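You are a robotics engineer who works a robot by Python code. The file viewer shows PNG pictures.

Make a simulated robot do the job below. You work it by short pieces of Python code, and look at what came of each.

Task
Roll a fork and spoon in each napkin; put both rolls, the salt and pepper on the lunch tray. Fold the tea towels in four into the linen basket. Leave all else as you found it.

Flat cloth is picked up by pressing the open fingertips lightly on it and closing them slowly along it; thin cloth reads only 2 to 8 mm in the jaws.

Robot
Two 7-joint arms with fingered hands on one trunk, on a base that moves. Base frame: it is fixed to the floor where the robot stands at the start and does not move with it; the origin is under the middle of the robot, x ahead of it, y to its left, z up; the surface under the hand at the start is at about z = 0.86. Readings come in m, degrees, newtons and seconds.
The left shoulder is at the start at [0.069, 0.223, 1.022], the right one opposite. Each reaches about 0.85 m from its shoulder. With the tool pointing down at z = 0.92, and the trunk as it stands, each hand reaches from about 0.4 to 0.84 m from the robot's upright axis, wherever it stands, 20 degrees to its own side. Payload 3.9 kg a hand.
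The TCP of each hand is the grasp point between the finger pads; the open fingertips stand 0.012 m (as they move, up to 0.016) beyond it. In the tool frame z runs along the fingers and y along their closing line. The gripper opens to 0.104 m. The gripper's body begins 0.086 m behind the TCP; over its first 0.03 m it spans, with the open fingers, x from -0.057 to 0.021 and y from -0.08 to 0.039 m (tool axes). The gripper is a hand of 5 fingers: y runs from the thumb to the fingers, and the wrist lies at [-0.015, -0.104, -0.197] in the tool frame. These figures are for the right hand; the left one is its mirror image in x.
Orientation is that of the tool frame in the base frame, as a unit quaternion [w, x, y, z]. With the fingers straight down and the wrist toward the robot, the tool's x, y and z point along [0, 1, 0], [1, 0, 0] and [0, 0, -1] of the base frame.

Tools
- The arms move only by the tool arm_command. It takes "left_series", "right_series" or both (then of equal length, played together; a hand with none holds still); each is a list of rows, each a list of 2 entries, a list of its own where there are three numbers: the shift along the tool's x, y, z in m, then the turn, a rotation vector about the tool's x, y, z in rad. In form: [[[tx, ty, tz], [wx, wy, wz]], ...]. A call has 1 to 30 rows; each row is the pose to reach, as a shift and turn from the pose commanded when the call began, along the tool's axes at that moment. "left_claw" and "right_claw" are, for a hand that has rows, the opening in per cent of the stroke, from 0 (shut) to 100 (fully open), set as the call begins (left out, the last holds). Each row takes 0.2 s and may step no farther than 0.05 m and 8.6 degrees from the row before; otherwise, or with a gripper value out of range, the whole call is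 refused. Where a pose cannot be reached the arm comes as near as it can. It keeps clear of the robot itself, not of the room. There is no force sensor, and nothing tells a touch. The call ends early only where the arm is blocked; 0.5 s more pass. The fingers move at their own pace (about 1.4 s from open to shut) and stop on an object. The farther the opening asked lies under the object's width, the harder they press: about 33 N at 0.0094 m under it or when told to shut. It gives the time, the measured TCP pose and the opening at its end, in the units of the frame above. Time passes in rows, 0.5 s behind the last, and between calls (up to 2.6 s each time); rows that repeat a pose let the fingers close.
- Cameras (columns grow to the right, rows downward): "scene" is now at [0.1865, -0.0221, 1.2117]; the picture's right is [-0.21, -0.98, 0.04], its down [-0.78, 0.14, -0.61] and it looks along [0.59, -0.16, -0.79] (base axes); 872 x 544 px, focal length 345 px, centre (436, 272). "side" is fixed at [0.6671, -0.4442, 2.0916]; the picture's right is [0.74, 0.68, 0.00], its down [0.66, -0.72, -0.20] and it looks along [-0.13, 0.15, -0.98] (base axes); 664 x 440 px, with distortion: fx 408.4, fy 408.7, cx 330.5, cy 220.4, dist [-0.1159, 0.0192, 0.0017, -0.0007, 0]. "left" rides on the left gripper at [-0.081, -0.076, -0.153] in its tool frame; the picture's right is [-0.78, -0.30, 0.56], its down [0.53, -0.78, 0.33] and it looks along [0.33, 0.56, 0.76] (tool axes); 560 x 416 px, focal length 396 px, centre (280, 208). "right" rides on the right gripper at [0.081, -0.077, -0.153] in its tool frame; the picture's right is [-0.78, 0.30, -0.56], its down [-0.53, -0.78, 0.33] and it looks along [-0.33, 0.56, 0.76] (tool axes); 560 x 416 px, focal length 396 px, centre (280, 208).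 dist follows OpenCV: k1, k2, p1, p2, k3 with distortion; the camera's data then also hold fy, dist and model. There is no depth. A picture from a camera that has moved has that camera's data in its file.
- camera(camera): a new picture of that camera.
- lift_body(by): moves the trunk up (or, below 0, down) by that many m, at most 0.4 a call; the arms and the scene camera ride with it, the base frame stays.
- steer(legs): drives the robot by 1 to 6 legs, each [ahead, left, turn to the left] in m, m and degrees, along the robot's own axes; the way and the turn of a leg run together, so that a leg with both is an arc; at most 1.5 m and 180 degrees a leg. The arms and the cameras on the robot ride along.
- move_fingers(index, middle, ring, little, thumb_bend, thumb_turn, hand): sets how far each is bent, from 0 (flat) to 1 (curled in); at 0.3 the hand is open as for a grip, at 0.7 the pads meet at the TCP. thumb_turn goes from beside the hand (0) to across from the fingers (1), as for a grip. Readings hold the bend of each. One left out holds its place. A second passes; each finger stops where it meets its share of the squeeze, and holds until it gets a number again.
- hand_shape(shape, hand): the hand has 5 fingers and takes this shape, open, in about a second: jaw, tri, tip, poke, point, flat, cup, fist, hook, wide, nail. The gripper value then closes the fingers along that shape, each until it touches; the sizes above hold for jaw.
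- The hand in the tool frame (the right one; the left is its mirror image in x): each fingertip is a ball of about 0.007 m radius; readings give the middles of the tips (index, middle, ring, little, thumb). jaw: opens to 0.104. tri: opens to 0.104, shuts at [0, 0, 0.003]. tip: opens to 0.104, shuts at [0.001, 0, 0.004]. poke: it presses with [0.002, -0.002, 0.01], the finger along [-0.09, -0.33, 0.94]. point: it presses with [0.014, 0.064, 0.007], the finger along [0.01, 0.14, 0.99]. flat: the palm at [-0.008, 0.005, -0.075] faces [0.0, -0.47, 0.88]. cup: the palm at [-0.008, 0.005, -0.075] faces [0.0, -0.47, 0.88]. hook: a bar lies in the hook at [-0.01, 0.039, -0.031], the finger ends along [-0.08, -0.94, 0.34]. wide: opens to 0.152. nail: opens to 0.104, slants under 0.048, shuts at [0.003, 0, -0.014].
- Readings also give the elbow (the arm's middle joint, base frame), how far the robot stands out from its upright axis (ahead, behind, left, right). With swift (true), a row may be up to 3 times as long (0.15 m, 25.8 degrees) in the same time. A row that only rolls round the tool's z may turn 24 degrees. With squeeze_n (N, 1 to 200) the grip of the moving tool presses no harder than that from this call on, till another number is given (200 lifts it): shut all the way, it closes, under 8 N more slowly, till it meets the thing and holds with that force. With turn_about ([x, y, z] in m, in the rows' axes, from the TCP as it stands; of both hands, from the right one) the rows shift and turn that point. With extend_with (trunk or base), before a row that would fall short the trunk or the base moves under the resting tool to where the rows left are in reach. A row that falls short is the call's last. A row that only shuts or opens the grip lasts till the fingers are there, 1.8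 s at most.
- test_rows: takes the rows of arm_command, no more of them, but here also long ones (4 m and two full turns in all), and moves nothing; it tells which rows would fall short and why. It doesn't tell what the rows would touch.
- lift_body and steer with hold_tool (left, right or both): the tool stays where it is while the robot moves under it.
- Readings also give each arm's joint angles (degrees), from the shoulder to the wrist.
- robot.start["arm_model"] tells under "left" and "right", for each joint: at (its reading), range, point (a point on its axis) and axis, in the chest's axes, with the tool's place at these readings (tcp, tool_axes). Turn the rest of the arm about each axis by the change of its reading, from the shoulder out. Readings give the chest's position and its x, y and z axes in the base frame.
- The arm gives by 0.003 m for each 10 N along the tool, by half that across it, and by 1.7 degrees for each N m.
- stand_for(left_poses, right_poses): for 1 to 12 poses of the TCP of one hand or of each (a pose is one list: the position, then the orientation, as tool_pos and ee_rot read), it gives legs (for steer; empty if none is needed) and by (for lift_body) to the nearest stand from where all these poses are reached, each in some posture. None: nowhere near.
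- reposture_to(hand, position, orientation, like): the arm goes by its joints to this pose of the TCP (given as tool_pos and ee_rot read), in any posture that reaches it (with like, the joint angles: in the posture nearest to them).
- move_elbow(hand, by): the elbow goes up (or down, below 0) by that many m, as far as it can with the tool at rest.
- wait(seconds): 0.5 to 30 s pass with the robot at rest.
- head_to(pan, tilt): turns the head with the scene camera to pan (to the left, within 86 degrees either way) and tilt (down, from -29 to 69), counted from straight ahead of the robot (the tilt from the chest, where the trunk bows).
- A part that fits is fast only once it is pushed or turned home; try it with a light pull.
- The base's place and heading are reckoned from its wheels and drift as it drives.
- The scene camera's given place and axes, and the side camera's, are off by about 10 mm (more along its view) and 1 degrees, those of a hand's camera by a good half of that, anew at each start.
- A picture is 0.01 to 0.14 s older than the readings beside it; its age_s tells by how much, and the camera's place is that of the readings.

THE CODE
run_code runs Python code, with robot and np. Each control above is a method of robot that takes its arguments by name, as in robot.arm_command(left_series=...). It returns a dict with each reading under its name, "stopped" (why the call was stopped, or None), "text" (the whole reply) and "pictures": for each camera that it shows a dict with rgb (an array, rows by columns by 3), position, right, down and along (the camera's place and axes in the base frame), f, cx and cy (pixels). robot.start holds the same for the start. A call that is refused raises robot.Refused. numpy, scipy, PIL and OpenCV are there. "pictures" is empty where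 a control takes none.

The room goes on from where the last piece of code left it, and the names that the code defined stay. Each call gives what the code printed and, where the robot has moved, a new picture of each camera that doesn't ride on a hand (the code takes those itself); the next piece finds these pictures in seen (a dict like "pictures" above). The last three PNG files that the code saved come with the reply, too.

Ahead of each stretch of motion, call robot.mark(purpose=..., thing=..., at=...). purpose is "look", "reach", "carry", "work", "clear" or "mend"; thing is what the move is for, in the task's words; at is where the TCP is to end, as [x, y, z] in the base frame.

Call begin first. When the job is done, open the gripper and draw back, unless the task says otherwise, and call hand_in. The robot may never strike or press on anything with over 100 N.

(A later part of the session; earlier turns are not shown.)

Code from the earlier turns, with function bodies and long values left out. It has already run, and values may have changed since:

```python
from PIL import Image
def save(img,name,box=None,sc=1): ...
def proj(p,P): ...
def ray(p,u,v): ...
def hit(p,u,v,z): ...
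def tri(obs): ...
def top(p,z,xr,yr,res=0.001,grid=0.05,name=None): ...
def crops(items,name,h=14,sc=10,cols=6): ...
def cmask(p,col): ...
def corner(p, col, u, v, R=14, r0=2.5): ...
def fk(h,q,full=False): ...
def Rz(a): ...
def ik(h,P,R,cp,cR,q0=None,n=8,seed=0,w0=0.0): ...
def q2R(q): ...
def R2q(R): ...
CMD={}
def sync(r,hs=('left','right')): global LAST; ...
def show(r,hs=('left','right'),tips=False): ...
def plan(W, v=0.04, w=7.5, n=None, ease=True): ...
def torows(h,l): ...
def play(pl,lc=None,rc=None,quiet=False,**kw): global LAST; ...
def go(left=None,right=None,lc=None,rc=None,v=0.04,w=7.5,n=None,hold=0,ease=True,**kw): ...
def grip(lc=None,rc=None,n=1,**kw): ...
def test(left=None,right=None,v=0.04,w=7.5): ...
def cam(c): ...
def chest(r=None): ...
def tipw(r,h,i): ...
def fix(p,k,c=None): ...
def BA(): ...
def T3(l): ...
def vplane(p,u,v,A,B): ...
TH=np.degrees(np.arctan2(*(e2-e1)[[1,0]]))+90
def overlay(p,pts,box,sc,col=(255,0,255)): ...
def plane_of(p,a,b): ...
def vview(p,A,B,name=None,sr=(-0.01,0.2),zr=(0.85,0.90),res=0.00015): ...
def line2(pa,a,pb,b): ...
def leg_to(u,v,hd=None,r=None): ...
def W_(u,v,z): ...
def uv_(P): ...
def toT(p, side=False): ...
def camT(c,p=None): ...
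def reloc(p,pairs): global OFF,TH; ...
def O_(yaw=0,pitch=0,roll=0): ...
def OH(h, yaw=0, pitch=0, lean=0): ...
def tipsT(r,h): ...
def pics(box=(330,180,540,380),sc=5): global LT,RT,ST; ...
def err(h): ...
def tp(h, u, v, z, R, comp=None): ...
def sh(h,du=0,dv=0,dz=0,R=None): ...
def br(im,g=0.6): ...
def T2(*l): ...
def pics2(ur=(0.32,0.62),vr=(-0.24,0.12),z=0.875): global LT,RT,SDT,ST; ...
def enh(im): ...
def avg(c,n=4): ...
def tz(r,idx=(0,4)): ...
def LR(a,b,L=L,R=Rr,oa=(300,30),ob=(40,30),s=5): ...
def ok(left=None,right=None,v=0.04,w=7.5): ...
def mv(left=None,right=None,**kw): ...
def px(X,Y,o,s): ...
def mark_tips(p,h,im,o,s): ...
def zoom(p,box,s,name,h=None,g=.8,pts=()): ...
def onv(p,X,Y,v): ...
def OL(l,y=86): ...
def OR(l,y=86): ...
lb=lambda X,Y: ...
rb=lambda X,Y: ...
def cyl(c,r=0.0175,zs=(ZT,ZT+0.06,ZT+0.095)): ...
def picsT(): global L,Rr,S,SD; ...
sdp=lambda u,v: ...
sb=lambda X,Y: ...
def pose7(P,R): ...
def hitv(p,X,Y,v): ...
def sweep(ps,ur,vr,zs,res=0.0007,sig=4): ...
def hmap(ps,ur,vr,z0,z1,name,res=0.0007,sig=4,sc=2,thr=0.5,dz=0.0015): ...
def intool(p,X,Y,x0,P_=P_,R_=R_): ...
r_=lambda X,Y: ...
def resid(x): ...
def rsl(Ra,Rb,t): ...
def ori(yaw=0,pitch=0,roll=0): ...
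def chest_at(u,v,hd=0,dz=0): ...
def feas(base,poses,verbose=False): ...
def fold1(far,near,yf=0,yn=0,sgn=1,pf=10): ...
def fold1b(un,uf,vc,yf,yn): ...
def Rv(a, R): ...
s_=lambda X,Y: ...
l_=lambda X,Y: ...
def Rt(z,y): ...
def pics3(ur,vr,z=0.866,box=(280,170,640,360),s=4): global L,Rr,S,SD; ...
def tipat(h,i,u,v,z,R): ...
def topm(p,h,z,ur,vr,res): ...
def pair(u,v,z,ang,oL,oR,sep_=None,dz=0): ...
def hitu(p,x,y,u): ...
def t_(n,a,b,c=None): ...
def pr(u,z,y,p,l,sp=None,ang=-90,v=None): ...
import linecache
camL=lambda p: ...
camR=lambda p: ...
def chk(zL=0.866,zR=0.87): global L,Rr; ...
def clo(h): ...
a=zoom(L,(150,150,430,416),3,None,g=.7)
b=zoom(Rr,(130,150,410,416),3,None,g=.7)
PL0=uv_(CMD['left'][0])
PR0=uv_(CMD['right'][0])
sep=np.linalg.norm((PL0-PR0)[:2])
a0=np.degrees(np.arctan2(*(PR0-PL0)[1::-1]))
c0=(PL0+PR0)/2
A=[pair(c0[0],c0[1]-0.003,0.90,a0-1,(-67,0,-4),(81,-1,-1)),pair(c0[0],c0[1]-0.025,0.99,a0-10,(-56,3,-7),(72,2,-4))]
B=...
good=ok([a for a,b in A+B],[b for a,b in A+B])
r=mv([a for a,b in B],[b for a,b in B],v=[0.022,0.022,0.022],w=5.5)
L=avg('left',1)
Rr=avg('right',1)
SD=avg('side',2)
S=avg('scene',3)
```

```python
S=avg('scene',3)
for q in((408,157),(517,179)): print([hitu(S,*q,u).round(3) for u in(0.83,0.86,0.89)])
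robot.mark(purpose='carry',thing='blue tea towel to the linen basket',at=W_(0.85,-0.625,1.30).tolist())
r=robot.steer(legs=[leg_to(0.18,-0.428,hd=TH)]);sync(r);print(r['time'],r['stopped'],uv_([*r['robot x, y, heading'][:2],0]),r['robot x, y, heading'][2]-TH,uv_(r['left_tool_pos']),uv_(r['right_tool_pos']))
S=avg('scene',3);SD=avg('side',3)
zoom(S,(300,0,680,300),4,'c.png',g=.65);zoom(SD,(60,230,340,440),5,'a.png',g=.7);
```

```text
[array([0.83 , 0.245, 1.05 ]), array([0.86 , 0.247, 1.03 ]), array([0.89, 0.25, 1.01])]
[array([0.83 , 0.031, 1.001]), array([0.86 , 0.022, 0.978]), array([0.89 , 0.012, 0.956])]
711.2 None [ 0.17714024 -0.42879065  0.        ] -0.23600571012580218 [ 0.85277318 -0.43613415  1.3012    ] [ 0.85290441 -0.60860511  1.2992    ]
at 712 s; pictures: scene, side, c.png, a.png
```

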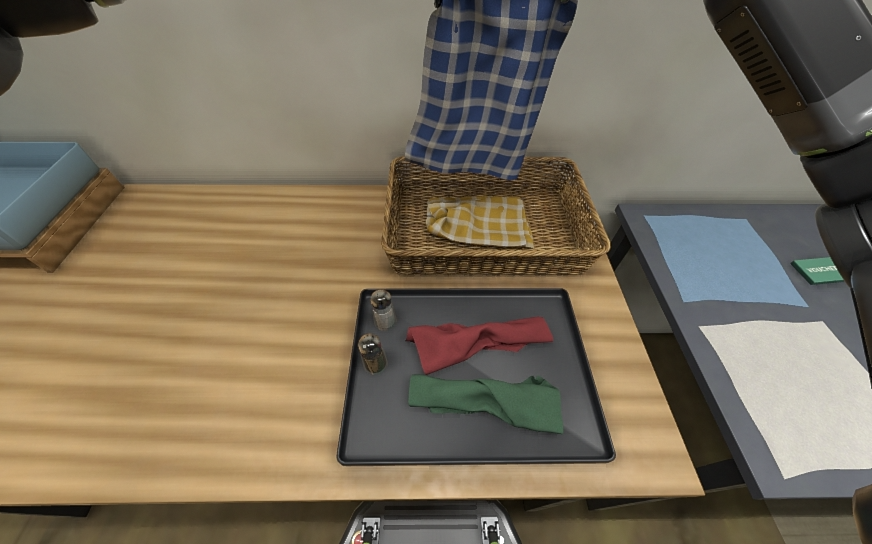

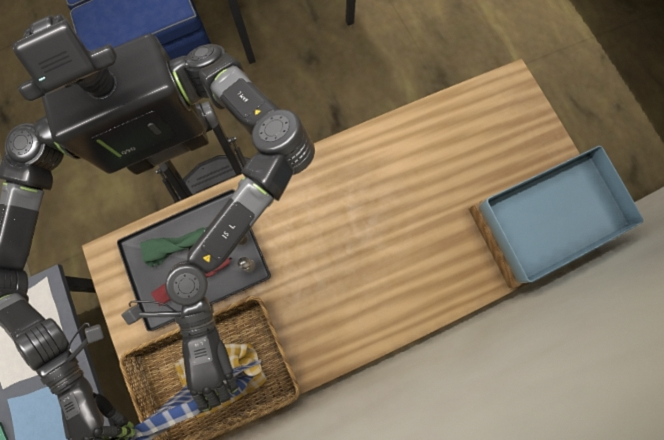

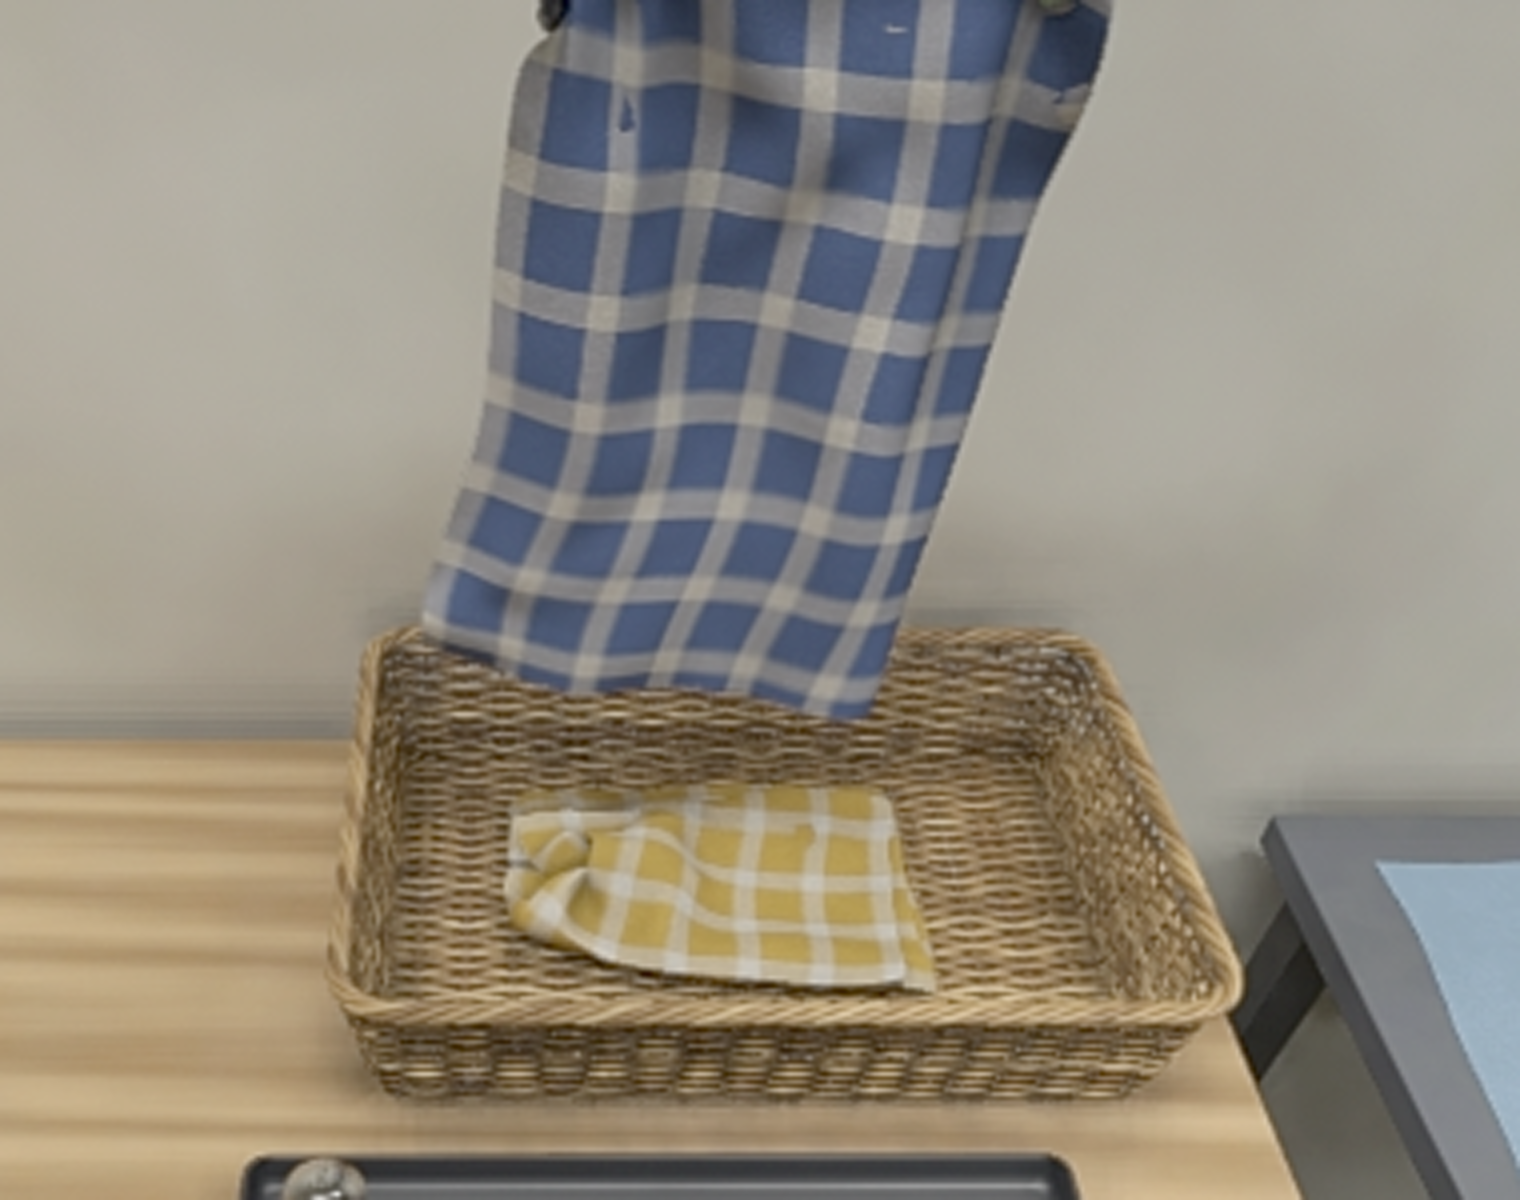

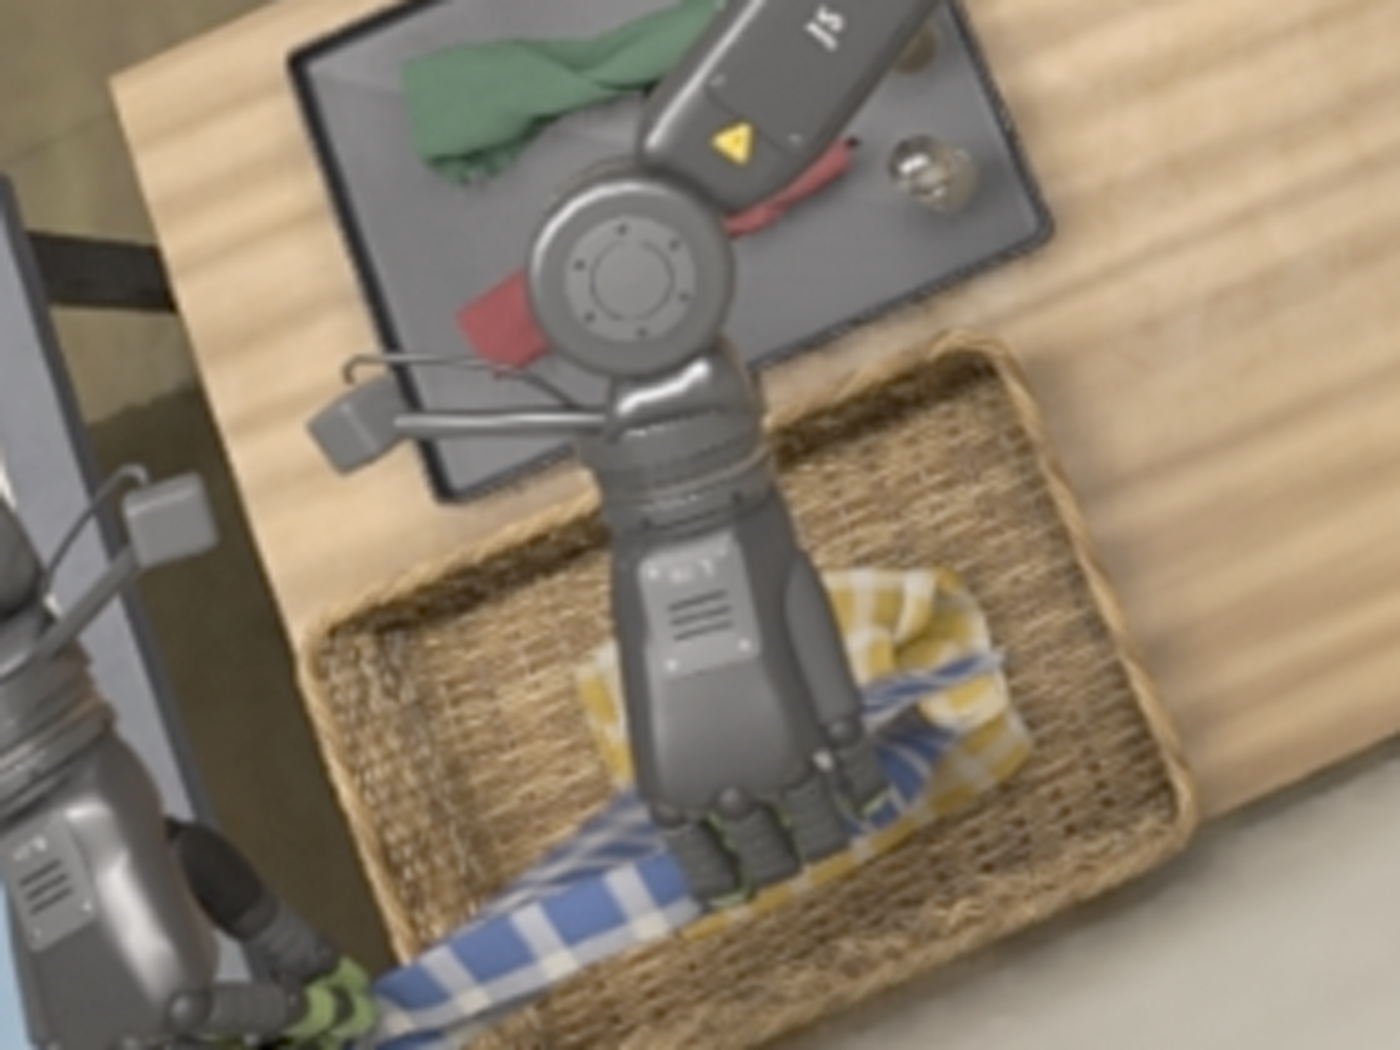

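```python
ims=[avg('scene',1) for i in range(6)]
Image.fromarray(np.vstack([np.hstack([zoom(p,(390,110,550,200),3,None,g=.65) for p in ims[k:k+3]]) for k in(0,3)])).save('b.png')
S=avg('scene',2);SD=avg('side',3)
zoom(S,(370,100,630,290),6,'c.png',g=.65);zoom(SD,(130,320,300,440),8,'a.png',g=.7);
print('floor',[hit(S,*px(*q,(300,0),4),0.868).round(3).tolist() for q in((405,775),(1035,775),(392,990),(1118,990))])
print('rim',[hit(S,*px(*q,(300,0),4),0.953).round(3).tolist() for q in((385,640),(1085,645),(338,1000),(1232,1000))])
print('yellow',[hit(S,*px(*q,(300,0),4),0.877).round(3).tolist() for q in((520,800),(888,793),(935,990),(620,965))])
```

```text
floor [[0.948, -0.358, 0.868], [0.949, -0.754, 0.868], [0.769, -0.36, 0.868], [0.768, -0.757, 0.868]]
rim [[0.965, -0.352, 0.953], [0.963, -0.761, 0.953], [0.687, -0.346, 0.953], [0.686, -0.759, 0.953]]
yellow [[0.914, -0.43, 0.877], [0.921, -0.654, 0.877], [0.76, -0.653, 0.877], [0.779, -0.484, 0.877]]
at 713 s; pictures: b.png, c.png, a.png
```

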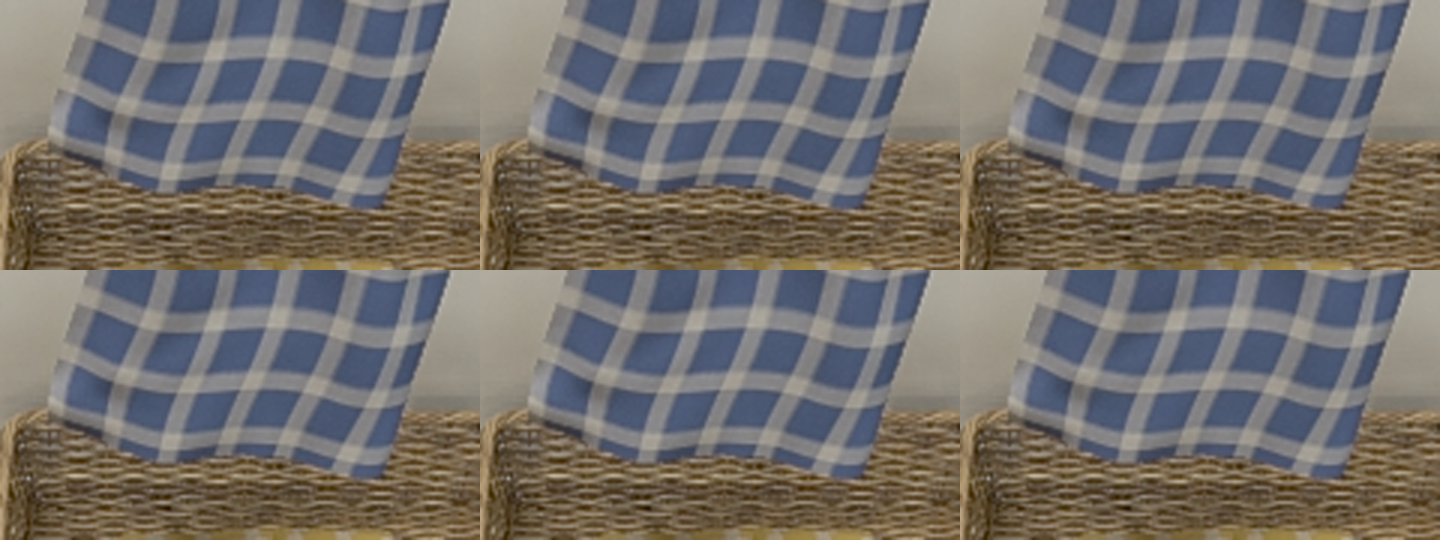

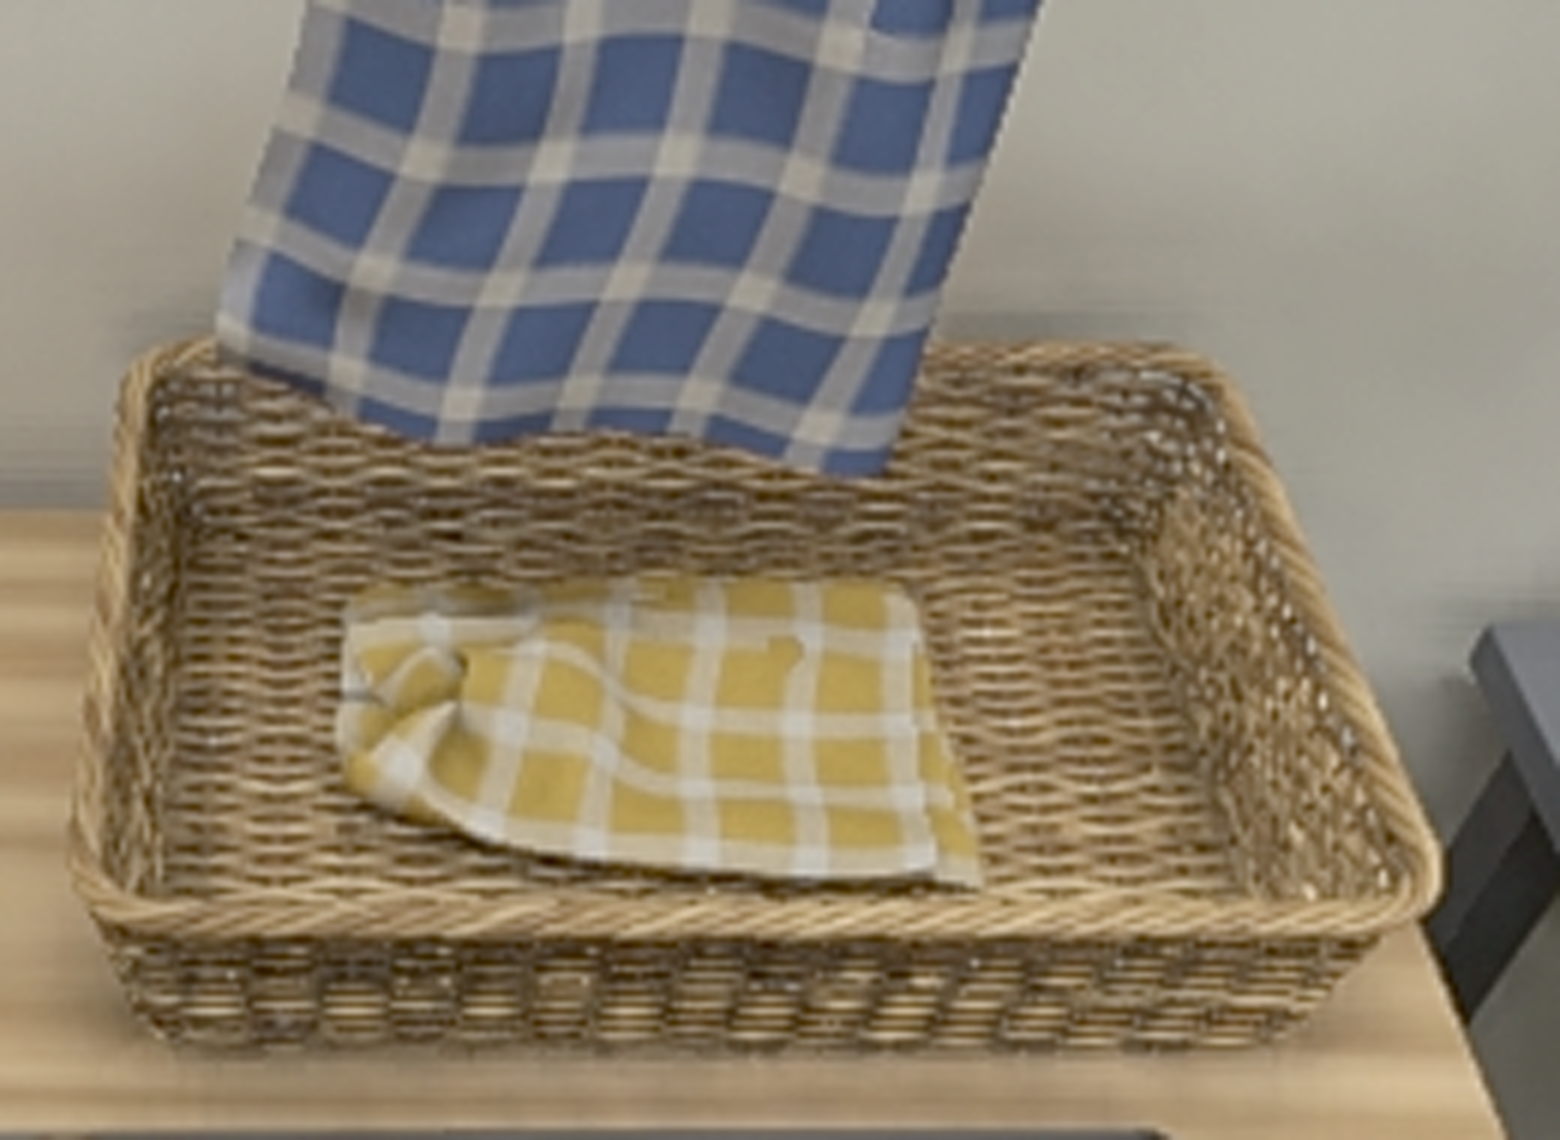

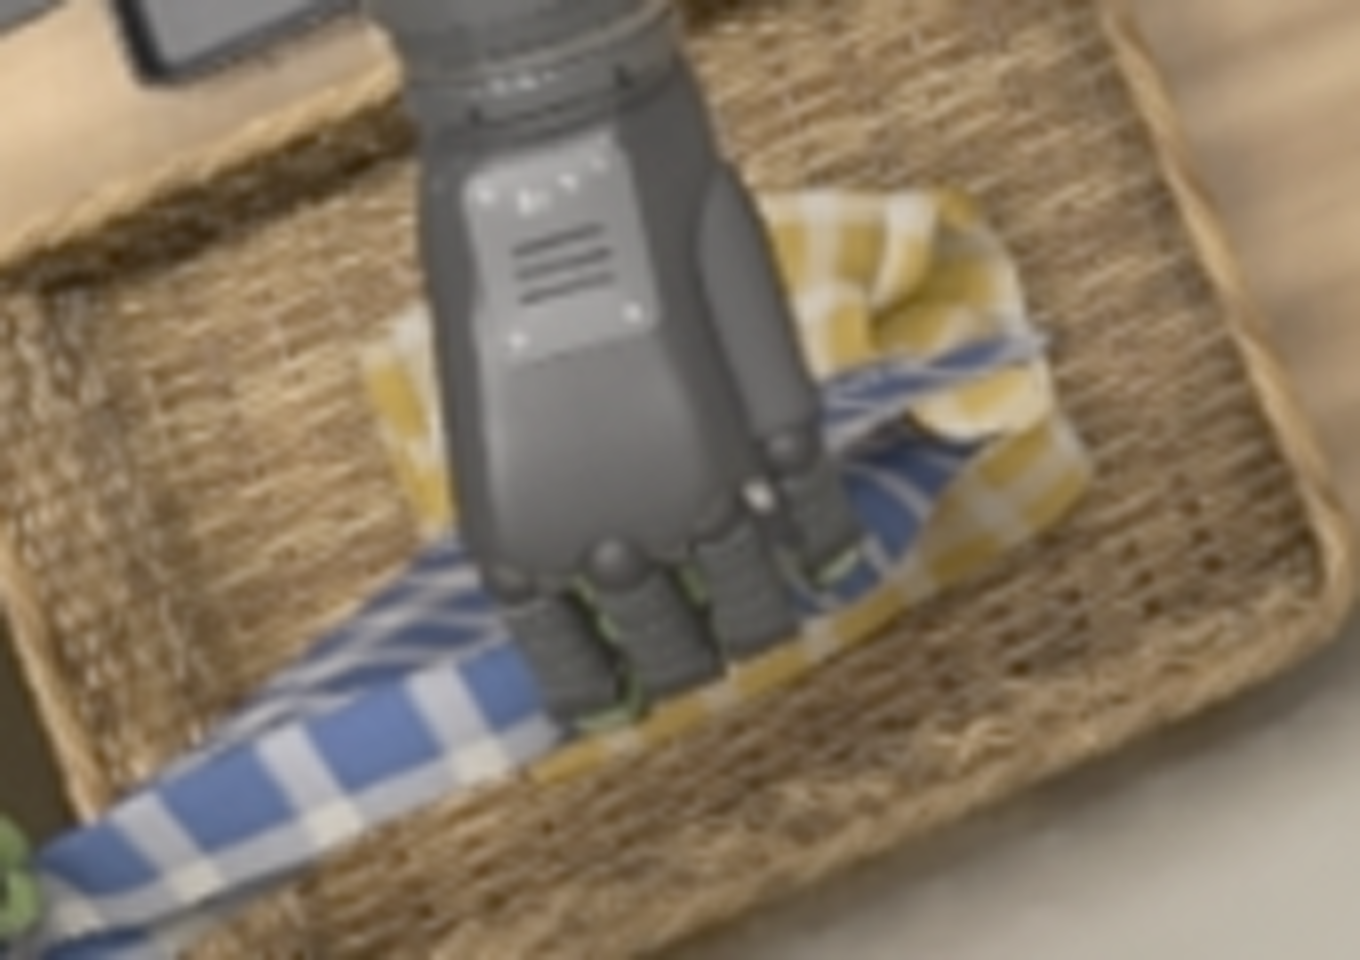

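```python
s_=lambda X,Y:(S,*px(X,Y,(370,100),6));d_=lambda X,Y:(SD,*px(X,Y,(130,320),8))
T2(s_(218,328),d_(1045,338))
T2(s_(222,358),d_(990,445))
for q in((222,358),(440,447),(600,432),(880,474)): print(q,[hitu(*s_(*q),u).round(3).tolist() for u in(0.82,0.85,0.88)])
print(uv_(CMD['left'][0]),uv_(CMD['right'][0]))
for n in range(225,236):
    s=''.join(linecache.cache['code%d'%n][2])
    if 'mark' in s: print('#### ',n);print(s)
```

```text
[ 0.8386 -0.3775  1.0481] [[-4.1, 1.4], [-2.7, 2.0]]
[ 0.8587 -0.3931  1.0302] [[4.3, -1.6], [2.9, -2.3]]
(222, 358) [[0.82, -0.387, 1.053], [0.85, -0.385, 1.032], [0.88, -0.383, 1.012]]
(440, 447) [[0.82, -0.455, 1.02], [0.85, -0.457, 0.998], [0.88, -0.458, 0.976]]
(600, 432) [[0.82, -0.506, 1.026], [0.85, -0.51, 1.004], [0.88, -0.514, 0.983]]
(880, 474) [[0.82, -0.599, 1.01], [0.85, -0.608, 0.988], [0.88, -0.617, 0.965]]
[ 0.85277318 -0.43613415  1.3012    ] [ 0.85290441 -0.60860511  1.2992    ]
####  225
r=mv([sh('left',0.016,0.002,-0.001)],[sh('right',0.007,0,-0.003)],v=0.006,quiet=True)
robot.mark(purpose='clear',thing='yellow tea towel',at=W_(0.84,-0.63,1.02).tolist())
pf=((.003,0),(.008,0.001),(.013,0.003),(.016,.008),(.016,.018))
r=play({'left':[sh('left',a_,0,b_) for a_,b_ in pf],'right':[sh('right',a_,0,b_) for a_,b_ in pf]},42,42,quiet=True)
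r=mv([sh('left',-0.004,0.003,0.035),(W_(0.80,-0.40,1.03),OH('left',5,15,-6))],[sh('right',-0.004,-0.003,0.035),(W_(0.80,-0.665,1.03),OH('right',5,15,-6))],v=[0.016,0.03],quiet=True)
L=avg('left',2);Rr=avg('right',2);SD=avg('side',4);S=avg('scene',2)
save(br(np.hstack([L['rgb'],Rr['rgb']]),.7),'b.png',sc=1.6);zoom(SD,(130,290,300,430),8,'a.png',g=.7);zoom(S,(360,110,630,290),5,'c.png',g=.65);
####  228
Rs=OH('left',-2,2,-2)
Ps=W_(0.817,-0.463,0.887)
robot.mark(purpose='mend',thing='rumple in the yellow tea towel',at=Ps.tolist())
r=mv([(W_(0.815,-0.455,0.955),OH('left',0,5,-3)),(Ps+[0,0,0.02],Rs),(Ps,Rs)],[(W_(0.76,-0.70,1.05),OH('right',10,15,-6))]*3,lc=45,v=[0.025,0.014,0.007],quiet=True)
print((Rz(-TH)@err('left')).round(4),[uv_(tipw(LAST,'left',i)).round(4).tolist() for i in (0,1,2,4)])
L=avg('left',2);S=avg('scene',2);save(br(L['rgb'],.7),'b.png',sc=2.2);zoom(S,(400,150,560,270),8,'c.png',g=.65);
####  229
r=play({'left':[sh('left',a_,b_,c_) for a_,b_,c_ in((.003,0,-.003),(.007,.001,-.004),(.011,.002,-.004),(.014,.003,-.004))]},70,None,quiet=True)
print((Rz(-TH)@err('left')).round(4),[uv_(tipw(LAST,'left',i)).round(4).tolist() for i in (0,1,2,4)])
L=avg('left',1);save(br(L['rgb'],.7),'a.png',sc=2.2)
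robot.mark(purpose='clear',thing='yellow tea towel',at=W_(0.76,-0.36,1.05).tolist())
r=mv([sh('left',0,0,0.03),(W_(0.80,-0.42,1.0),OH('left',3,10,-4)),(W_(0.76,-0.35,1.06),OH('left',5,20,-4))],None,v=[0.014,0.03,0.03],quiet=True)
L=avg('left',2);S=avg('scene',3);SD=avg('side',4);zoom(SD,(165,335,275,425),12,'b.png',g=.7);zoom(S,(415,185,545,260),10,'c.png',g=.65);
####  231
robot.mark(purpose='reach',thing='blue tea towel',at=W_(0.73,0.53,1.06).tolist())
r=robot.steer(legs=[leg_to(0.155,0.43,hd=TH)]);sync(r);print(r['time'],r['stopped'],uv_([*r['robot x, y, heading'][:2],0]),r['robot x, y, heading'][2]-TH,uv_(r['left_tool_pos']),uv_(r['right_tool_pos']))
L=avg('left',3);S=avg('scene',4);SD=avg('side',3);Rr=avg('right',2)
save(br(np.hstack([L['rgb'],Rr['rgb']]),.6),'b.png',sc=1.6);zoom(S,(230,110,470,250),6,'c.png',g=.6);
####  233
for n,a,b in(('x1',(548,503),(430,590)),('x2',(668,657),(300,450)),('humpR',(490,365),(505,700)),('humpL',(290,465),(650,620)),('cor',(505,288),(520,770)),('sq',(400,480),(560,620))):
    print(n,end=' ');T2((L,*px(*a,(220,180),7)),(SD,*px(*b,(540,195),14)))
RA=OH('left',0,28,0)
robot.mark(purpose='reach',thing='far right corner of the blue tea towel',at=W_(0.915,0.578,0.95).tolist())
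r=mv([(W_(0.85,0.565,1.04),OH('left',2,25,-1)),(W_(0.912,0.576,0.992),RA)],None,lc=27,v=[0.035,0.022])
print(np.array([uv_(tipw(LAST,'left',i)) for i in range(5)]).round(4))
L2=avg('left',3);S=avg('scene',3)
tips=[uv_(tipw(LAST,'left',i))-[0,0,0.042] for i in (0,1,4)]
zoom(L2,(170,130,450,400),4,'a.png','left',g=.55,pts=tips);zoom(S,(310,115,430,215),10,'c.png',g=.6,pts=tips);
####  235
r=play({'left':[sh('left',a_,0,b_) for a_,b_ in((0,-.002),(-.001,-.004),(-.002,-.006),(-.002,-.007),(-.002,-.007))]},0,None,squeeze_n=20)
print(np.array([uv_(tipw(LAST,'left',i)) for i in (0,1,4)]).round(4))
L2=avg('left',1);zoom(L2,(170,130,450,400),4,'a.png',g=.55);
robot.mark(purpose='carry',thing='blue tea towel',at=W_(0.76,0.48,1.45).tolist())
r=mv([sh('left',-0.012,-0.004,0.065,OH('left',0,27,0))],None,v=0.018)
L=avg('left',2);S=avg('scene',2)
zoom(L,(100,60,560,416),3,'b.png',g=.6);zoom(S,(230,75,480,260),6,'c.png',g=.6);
at 713 s; pictures: none, as the robot has not moved
```

```python
vc=-0.575;sp=0.176
def pz(u,z,th,oL,oR,k=0.017,v=None):
    # th: direction (deg from +u, upward) in which the cloth runs on toward its held hem; the right pinch sits k farther along it
    du=k*np.cos(np.radians(th));dz=k*np.sin(np.radians(th));w=np.sqrt(sp**2-k**2);v=vc if v is None else v
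    return (W_(u-du/2,v+w/2,z-dz/2),OH('left',*oL)),(W_(u+du/2,v-w/2,z+dz/2),OH('right',*oR))
P0=[pz(0.885,1.262,90,(4,39,-13),(-4,43,-11),k=0.012,v=-0.555),pz(0.915,1.205,90,(5,42,-14),(-6,48,-10))]
PH1=[pz(0.912,1.188,90,(5,42,-14),(-6,48,-10)),pz(0.885,1.172,92,(5,41,-14),(-6,46,-10)),pz(0.848,1.153,96,(5,38,-14),(-6,44,-10)),pz(0.80,1.118,100,(5,33,-14),(-6,38,-10)),pz(0.755,1.07,105,(5,27,-13),(-5,30,-10)),pz(0.718,1.012,108,(5,20,-13),(-4,22,-9))]
PH2=[pz(0.718,0.99,100,(5,17,-13),(-3,18,-9)),pz(0.748,0.968,70,(4,16,-13),(-2,16,-8)),pz(0.797,0.95,35,(3,19,-13),(-1,19,-8)),pz(0.845,0.938,15,(3,24,-13),(-1,24,-8)),pz(0.875,0.925,5,(3,27,-13),(-1,27,-8))]
allp=P0+PH1+PH2
print(ok([a for a,b in allp],[b for a,b in allp]))
for a,b in allp:
    ex=[uv_(b[0]+b[1]@np.array(q)) for q in((-0.049,0.01,-0.012),(-0.058,0.04,-0.06),(-0.057,-0.03,-0.10))]
    wr=uv_(b[0]+b[1]@np.array([-0.015,-0.104,-0.197]))
    print(uv_(b[0]).round(3),'cam',np.linalg.norm(camL(a)-camR(b)).round(3),[e[1:].round(3).tolist() for e in ex],wr.round(3))
robot.mark(purpose='carry',thing='blue tea towel to the linen basket',at=P0[-1][1][0].tolist())
r=mv([a for a,b in P0],[b for a,b in P0],v=0.016,w=5)
S=avg('scene',2);SD=avg('side',3)
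zoom(S,(370,40,650,290),5,'c.png',g=.65);zoom(SD,(130,320,300,440),8,'a.png',g=.7);
```

```text
True
[ 0.885 -0.643  1.268] cam 0.081 [[-0.693, 1.277], [-0.711, 1.33], [-0.712, 1.311]] [ 0.676 -0.681  1.336]
[ 0.915 -0.663  1.214] cam 0.078 [[-0.713, 1.223], [-0.729, 1.276], [-0.727, 1.25]] [ 0.699 -0.689  1.264]
[ 0.912 -0.663  1.196] cam 0.078 [[-0.713, 1.206], [-0.729, 1.259], [-0.727, 1.233]] [ 0.696 -0.689  1.247]
[ 0.885 -0.663  1.18 ] cam 0.078 [[-0.713, 1.19], [-0.729, 1.243], [-0.727, 1.22]] [ 0.671 -0.689  1.239]
[ 0.847 -0.663  1.161] cam 0.077 [[-0.713, 1.171], [-0.729, 1.224], [-0.727, 1.204]] [ 0.635 -0.69   1.227]
[ 0.799 -0.663  1.126] cam 0.077 [[-0.713, 1.135], [-0.73, 1.19], [-0.728, 1.178]] [ 0.595 -0.69   1.213]
[ 0.753 -0.663  1.078] cam 0.078 [[-0.713, 1.086], [-0.731, 1.141], [-0.73, 1.14]] [ 0.563 -0.695  1.192]
[ 0.715 -0.663  1.02 ] cam 0.077 [[-0.713, 1.028], [-0.73, 1.082], [-0.73, 1.092]] [ 0.544 -0.696  1.159]
[ 0.717 -0.663  0.998] cam 0.08 [[-0.713, 1.005], [-0.73, 1.058], [-0.731, 1.075]] [ 0.556 -0.7    1.149]
[ 0.751 -0.663  0.976] cam 0.078 [[-0.713, 0.984], [-0.729, 1.036], [-0.731, 1.055]] [ 0.596 -0.699  1.133]
[ 0.804 -0.663  0.955] cam 0.078 [[-0.713, 0.963], [-0.729, 1.016], [-0.732, 1.031]] [ 0.642 -0.702  1.103]
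[ 0.853 -0.663  0.94 ] cam 0.079 [[-0.713, 0.949], [-0.729, 1.003], [-0.732, 1.011]] [ 0.679 -0.702  1.074]
[ 0.883 -0.663  0.926] cam 0.08 [[-0.713, 0.935], [-0.729, 0.99], [-0.732, 0.993]] [ 0.702 -0.702  1.05 ]
t 715.5 stopped None
  left pos [0.6447, -0.8065, 1.1963] err mm [-2.  -1.3 -0.2] rot err 0.4 w 0.0017 bend [0.62, 0.71, 0.7, 0.7, 0.72, 1.0] q [97.6, 8.3, -100.1, 62.3, 21.6, -36.9, 94.3] elb [0.4028, -0.3604, 1.288]
  right pos [0.577, -0.9683, 1.2148] err mm [-0.5 -2.2  1.3] rot err 0.4 w 0.0001 bend [0.67, 0.7, 0.72, 0.72, 0.7, 1.0] q [68.7, 36.1, -50.3, 80.5, 14.3, -40.4, 54.7] elb [0.0832, -0.9415, 1.1626]
at 716 s; pictures: scene, side, c.png, a.png
```

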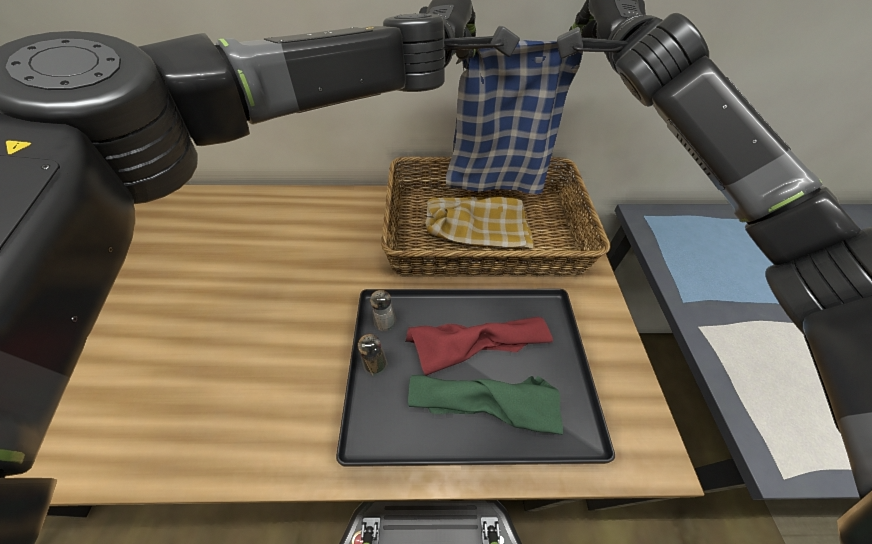

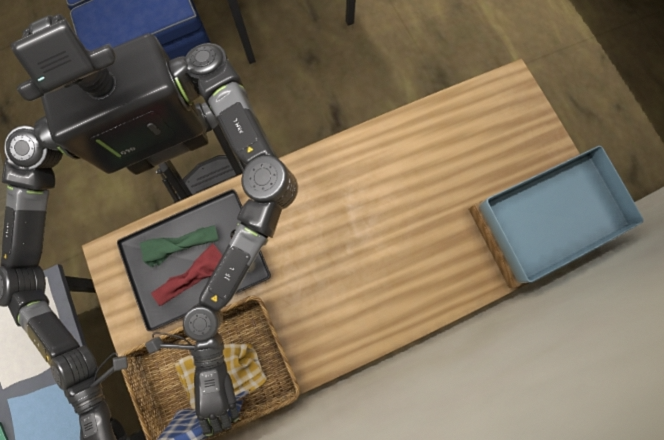

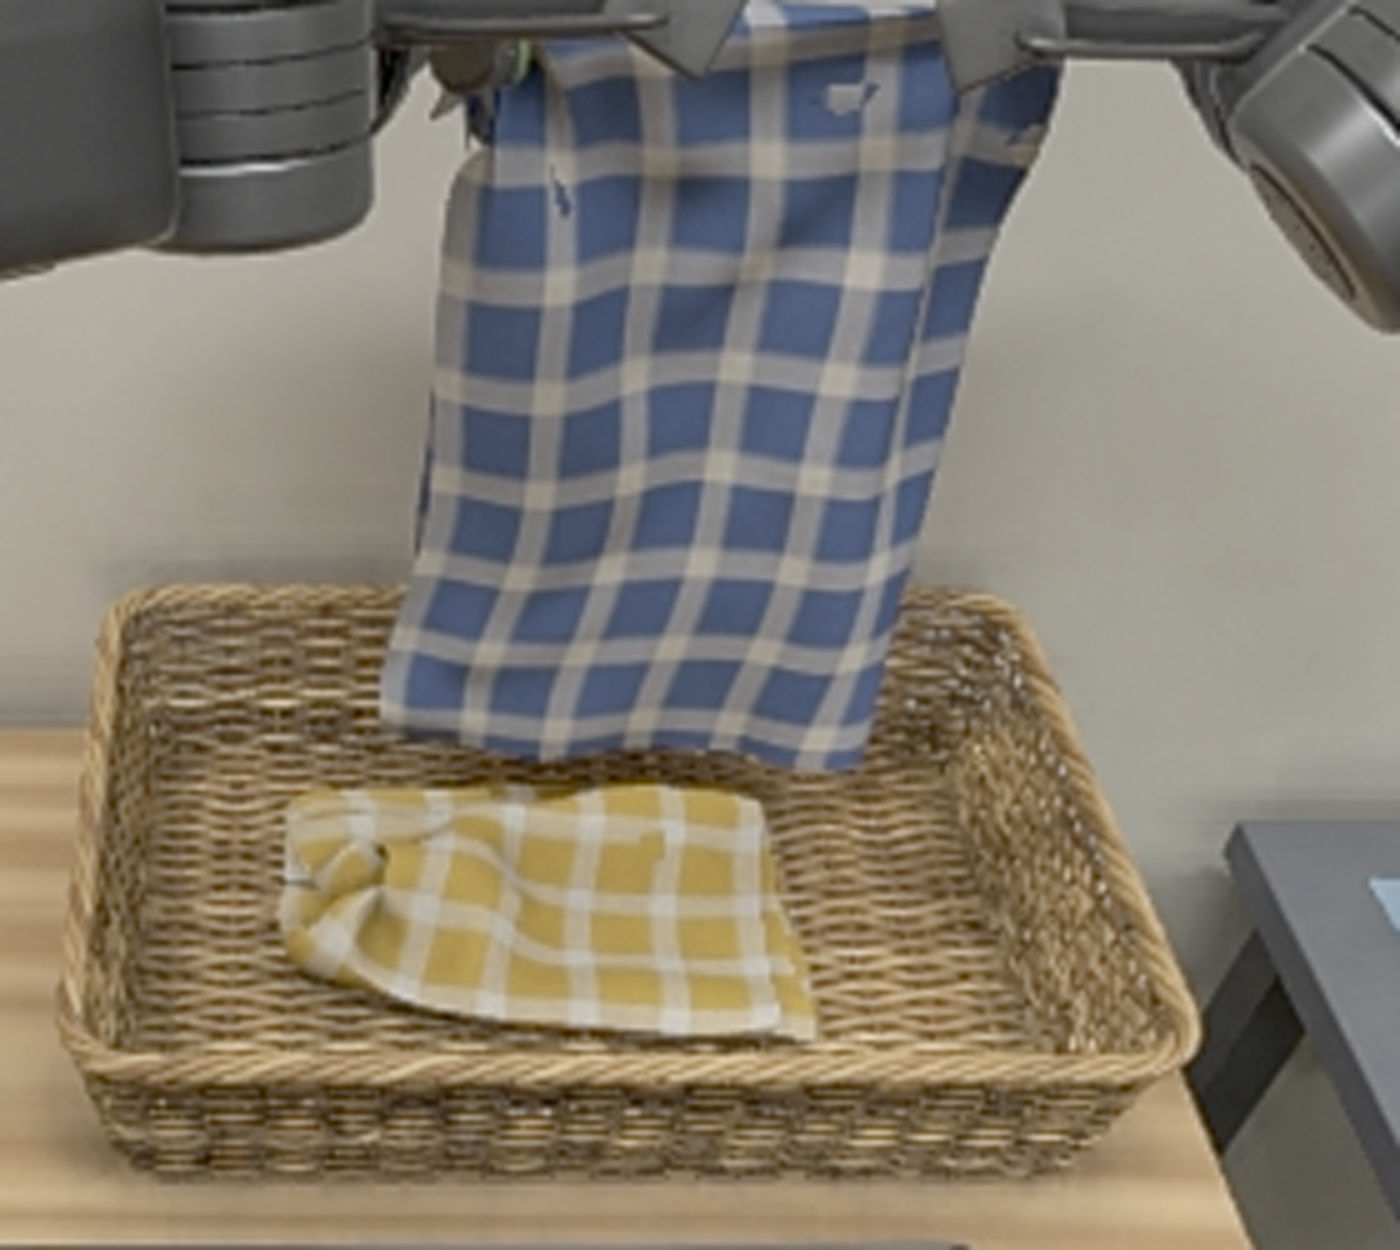

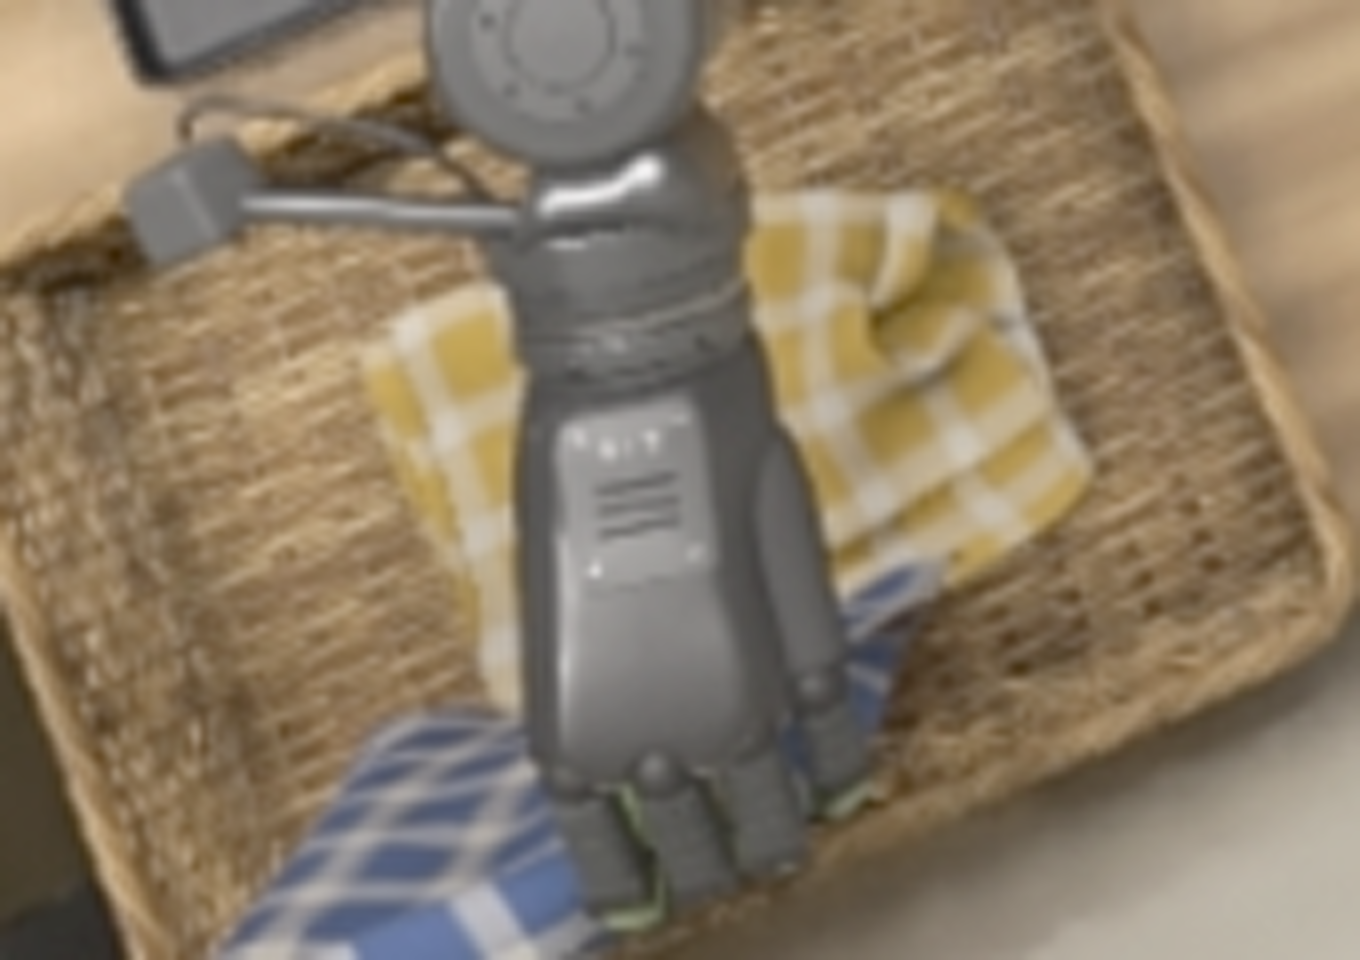

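```python
S=avg('scene',3);SD=avg('side',3)
zoom(S,(370,40,650,290),5,'c.png',g=.65);zoom(SD,(130,320,300,440),8,'a.png',g=.7);
s_=lambda X,Y:(S,*px(X,Y,(370,40),5));d_=lambda X,Y:(SD,*px(X,Y,(130,320),8))
T2(s_(385,716),d_(942,570))
T2(s_(858,768),d_(425,712))
print('ref yellow far-left');T2(s_(293,797),d_(1088,475));print('ref yellow near-right');T2(s_(815,1035),d_(358,348))
for q in((385,716),(540,760),(660,748),(858,768)): print(q,[hitu(*s_(*q),u).round(3).tolist() for u in(0.90,0.92,0.94)])
```

```text
[ 0.9016 -0.4628  0.9358] [[-2.6, 0.9], [-1.9, 1.3]]
[ 0.8752 -0.6639  0.9248] [[-7.7, 2.0], [-6.0, 2.4]]
ref yellow far-left
[ 0.898  -0.4177  0.8905] [[-3.9, 1.3], [-2.8, 2.1]]
ref yellow near-right
[ 0.751  -0.6419  0.8885] [[-2.5, 0.6], [-1.8, 0.8]]
(385, 716) [[0.9, -0.468, 0.939], [0.92, -0.47, 0.924], [0.94, -0.471, 0.908]]
(540, 760) [[0.9, -0.541, 0.915], [0.92, -0.545, 0.898], [0.94, -0.548, 0.882]]
(660, 748) [[0.9, -0.596, 0.922], [0.92, -0.601, 0.906], [0.94, -0.606, 0.89]]
(858, 768) [[0.9, -0.69, 0.91], [0.92, -0.698, 0.894], [0.94, -0.707, 0.877]]
at 720 s; pictures: c.png, a.png
```

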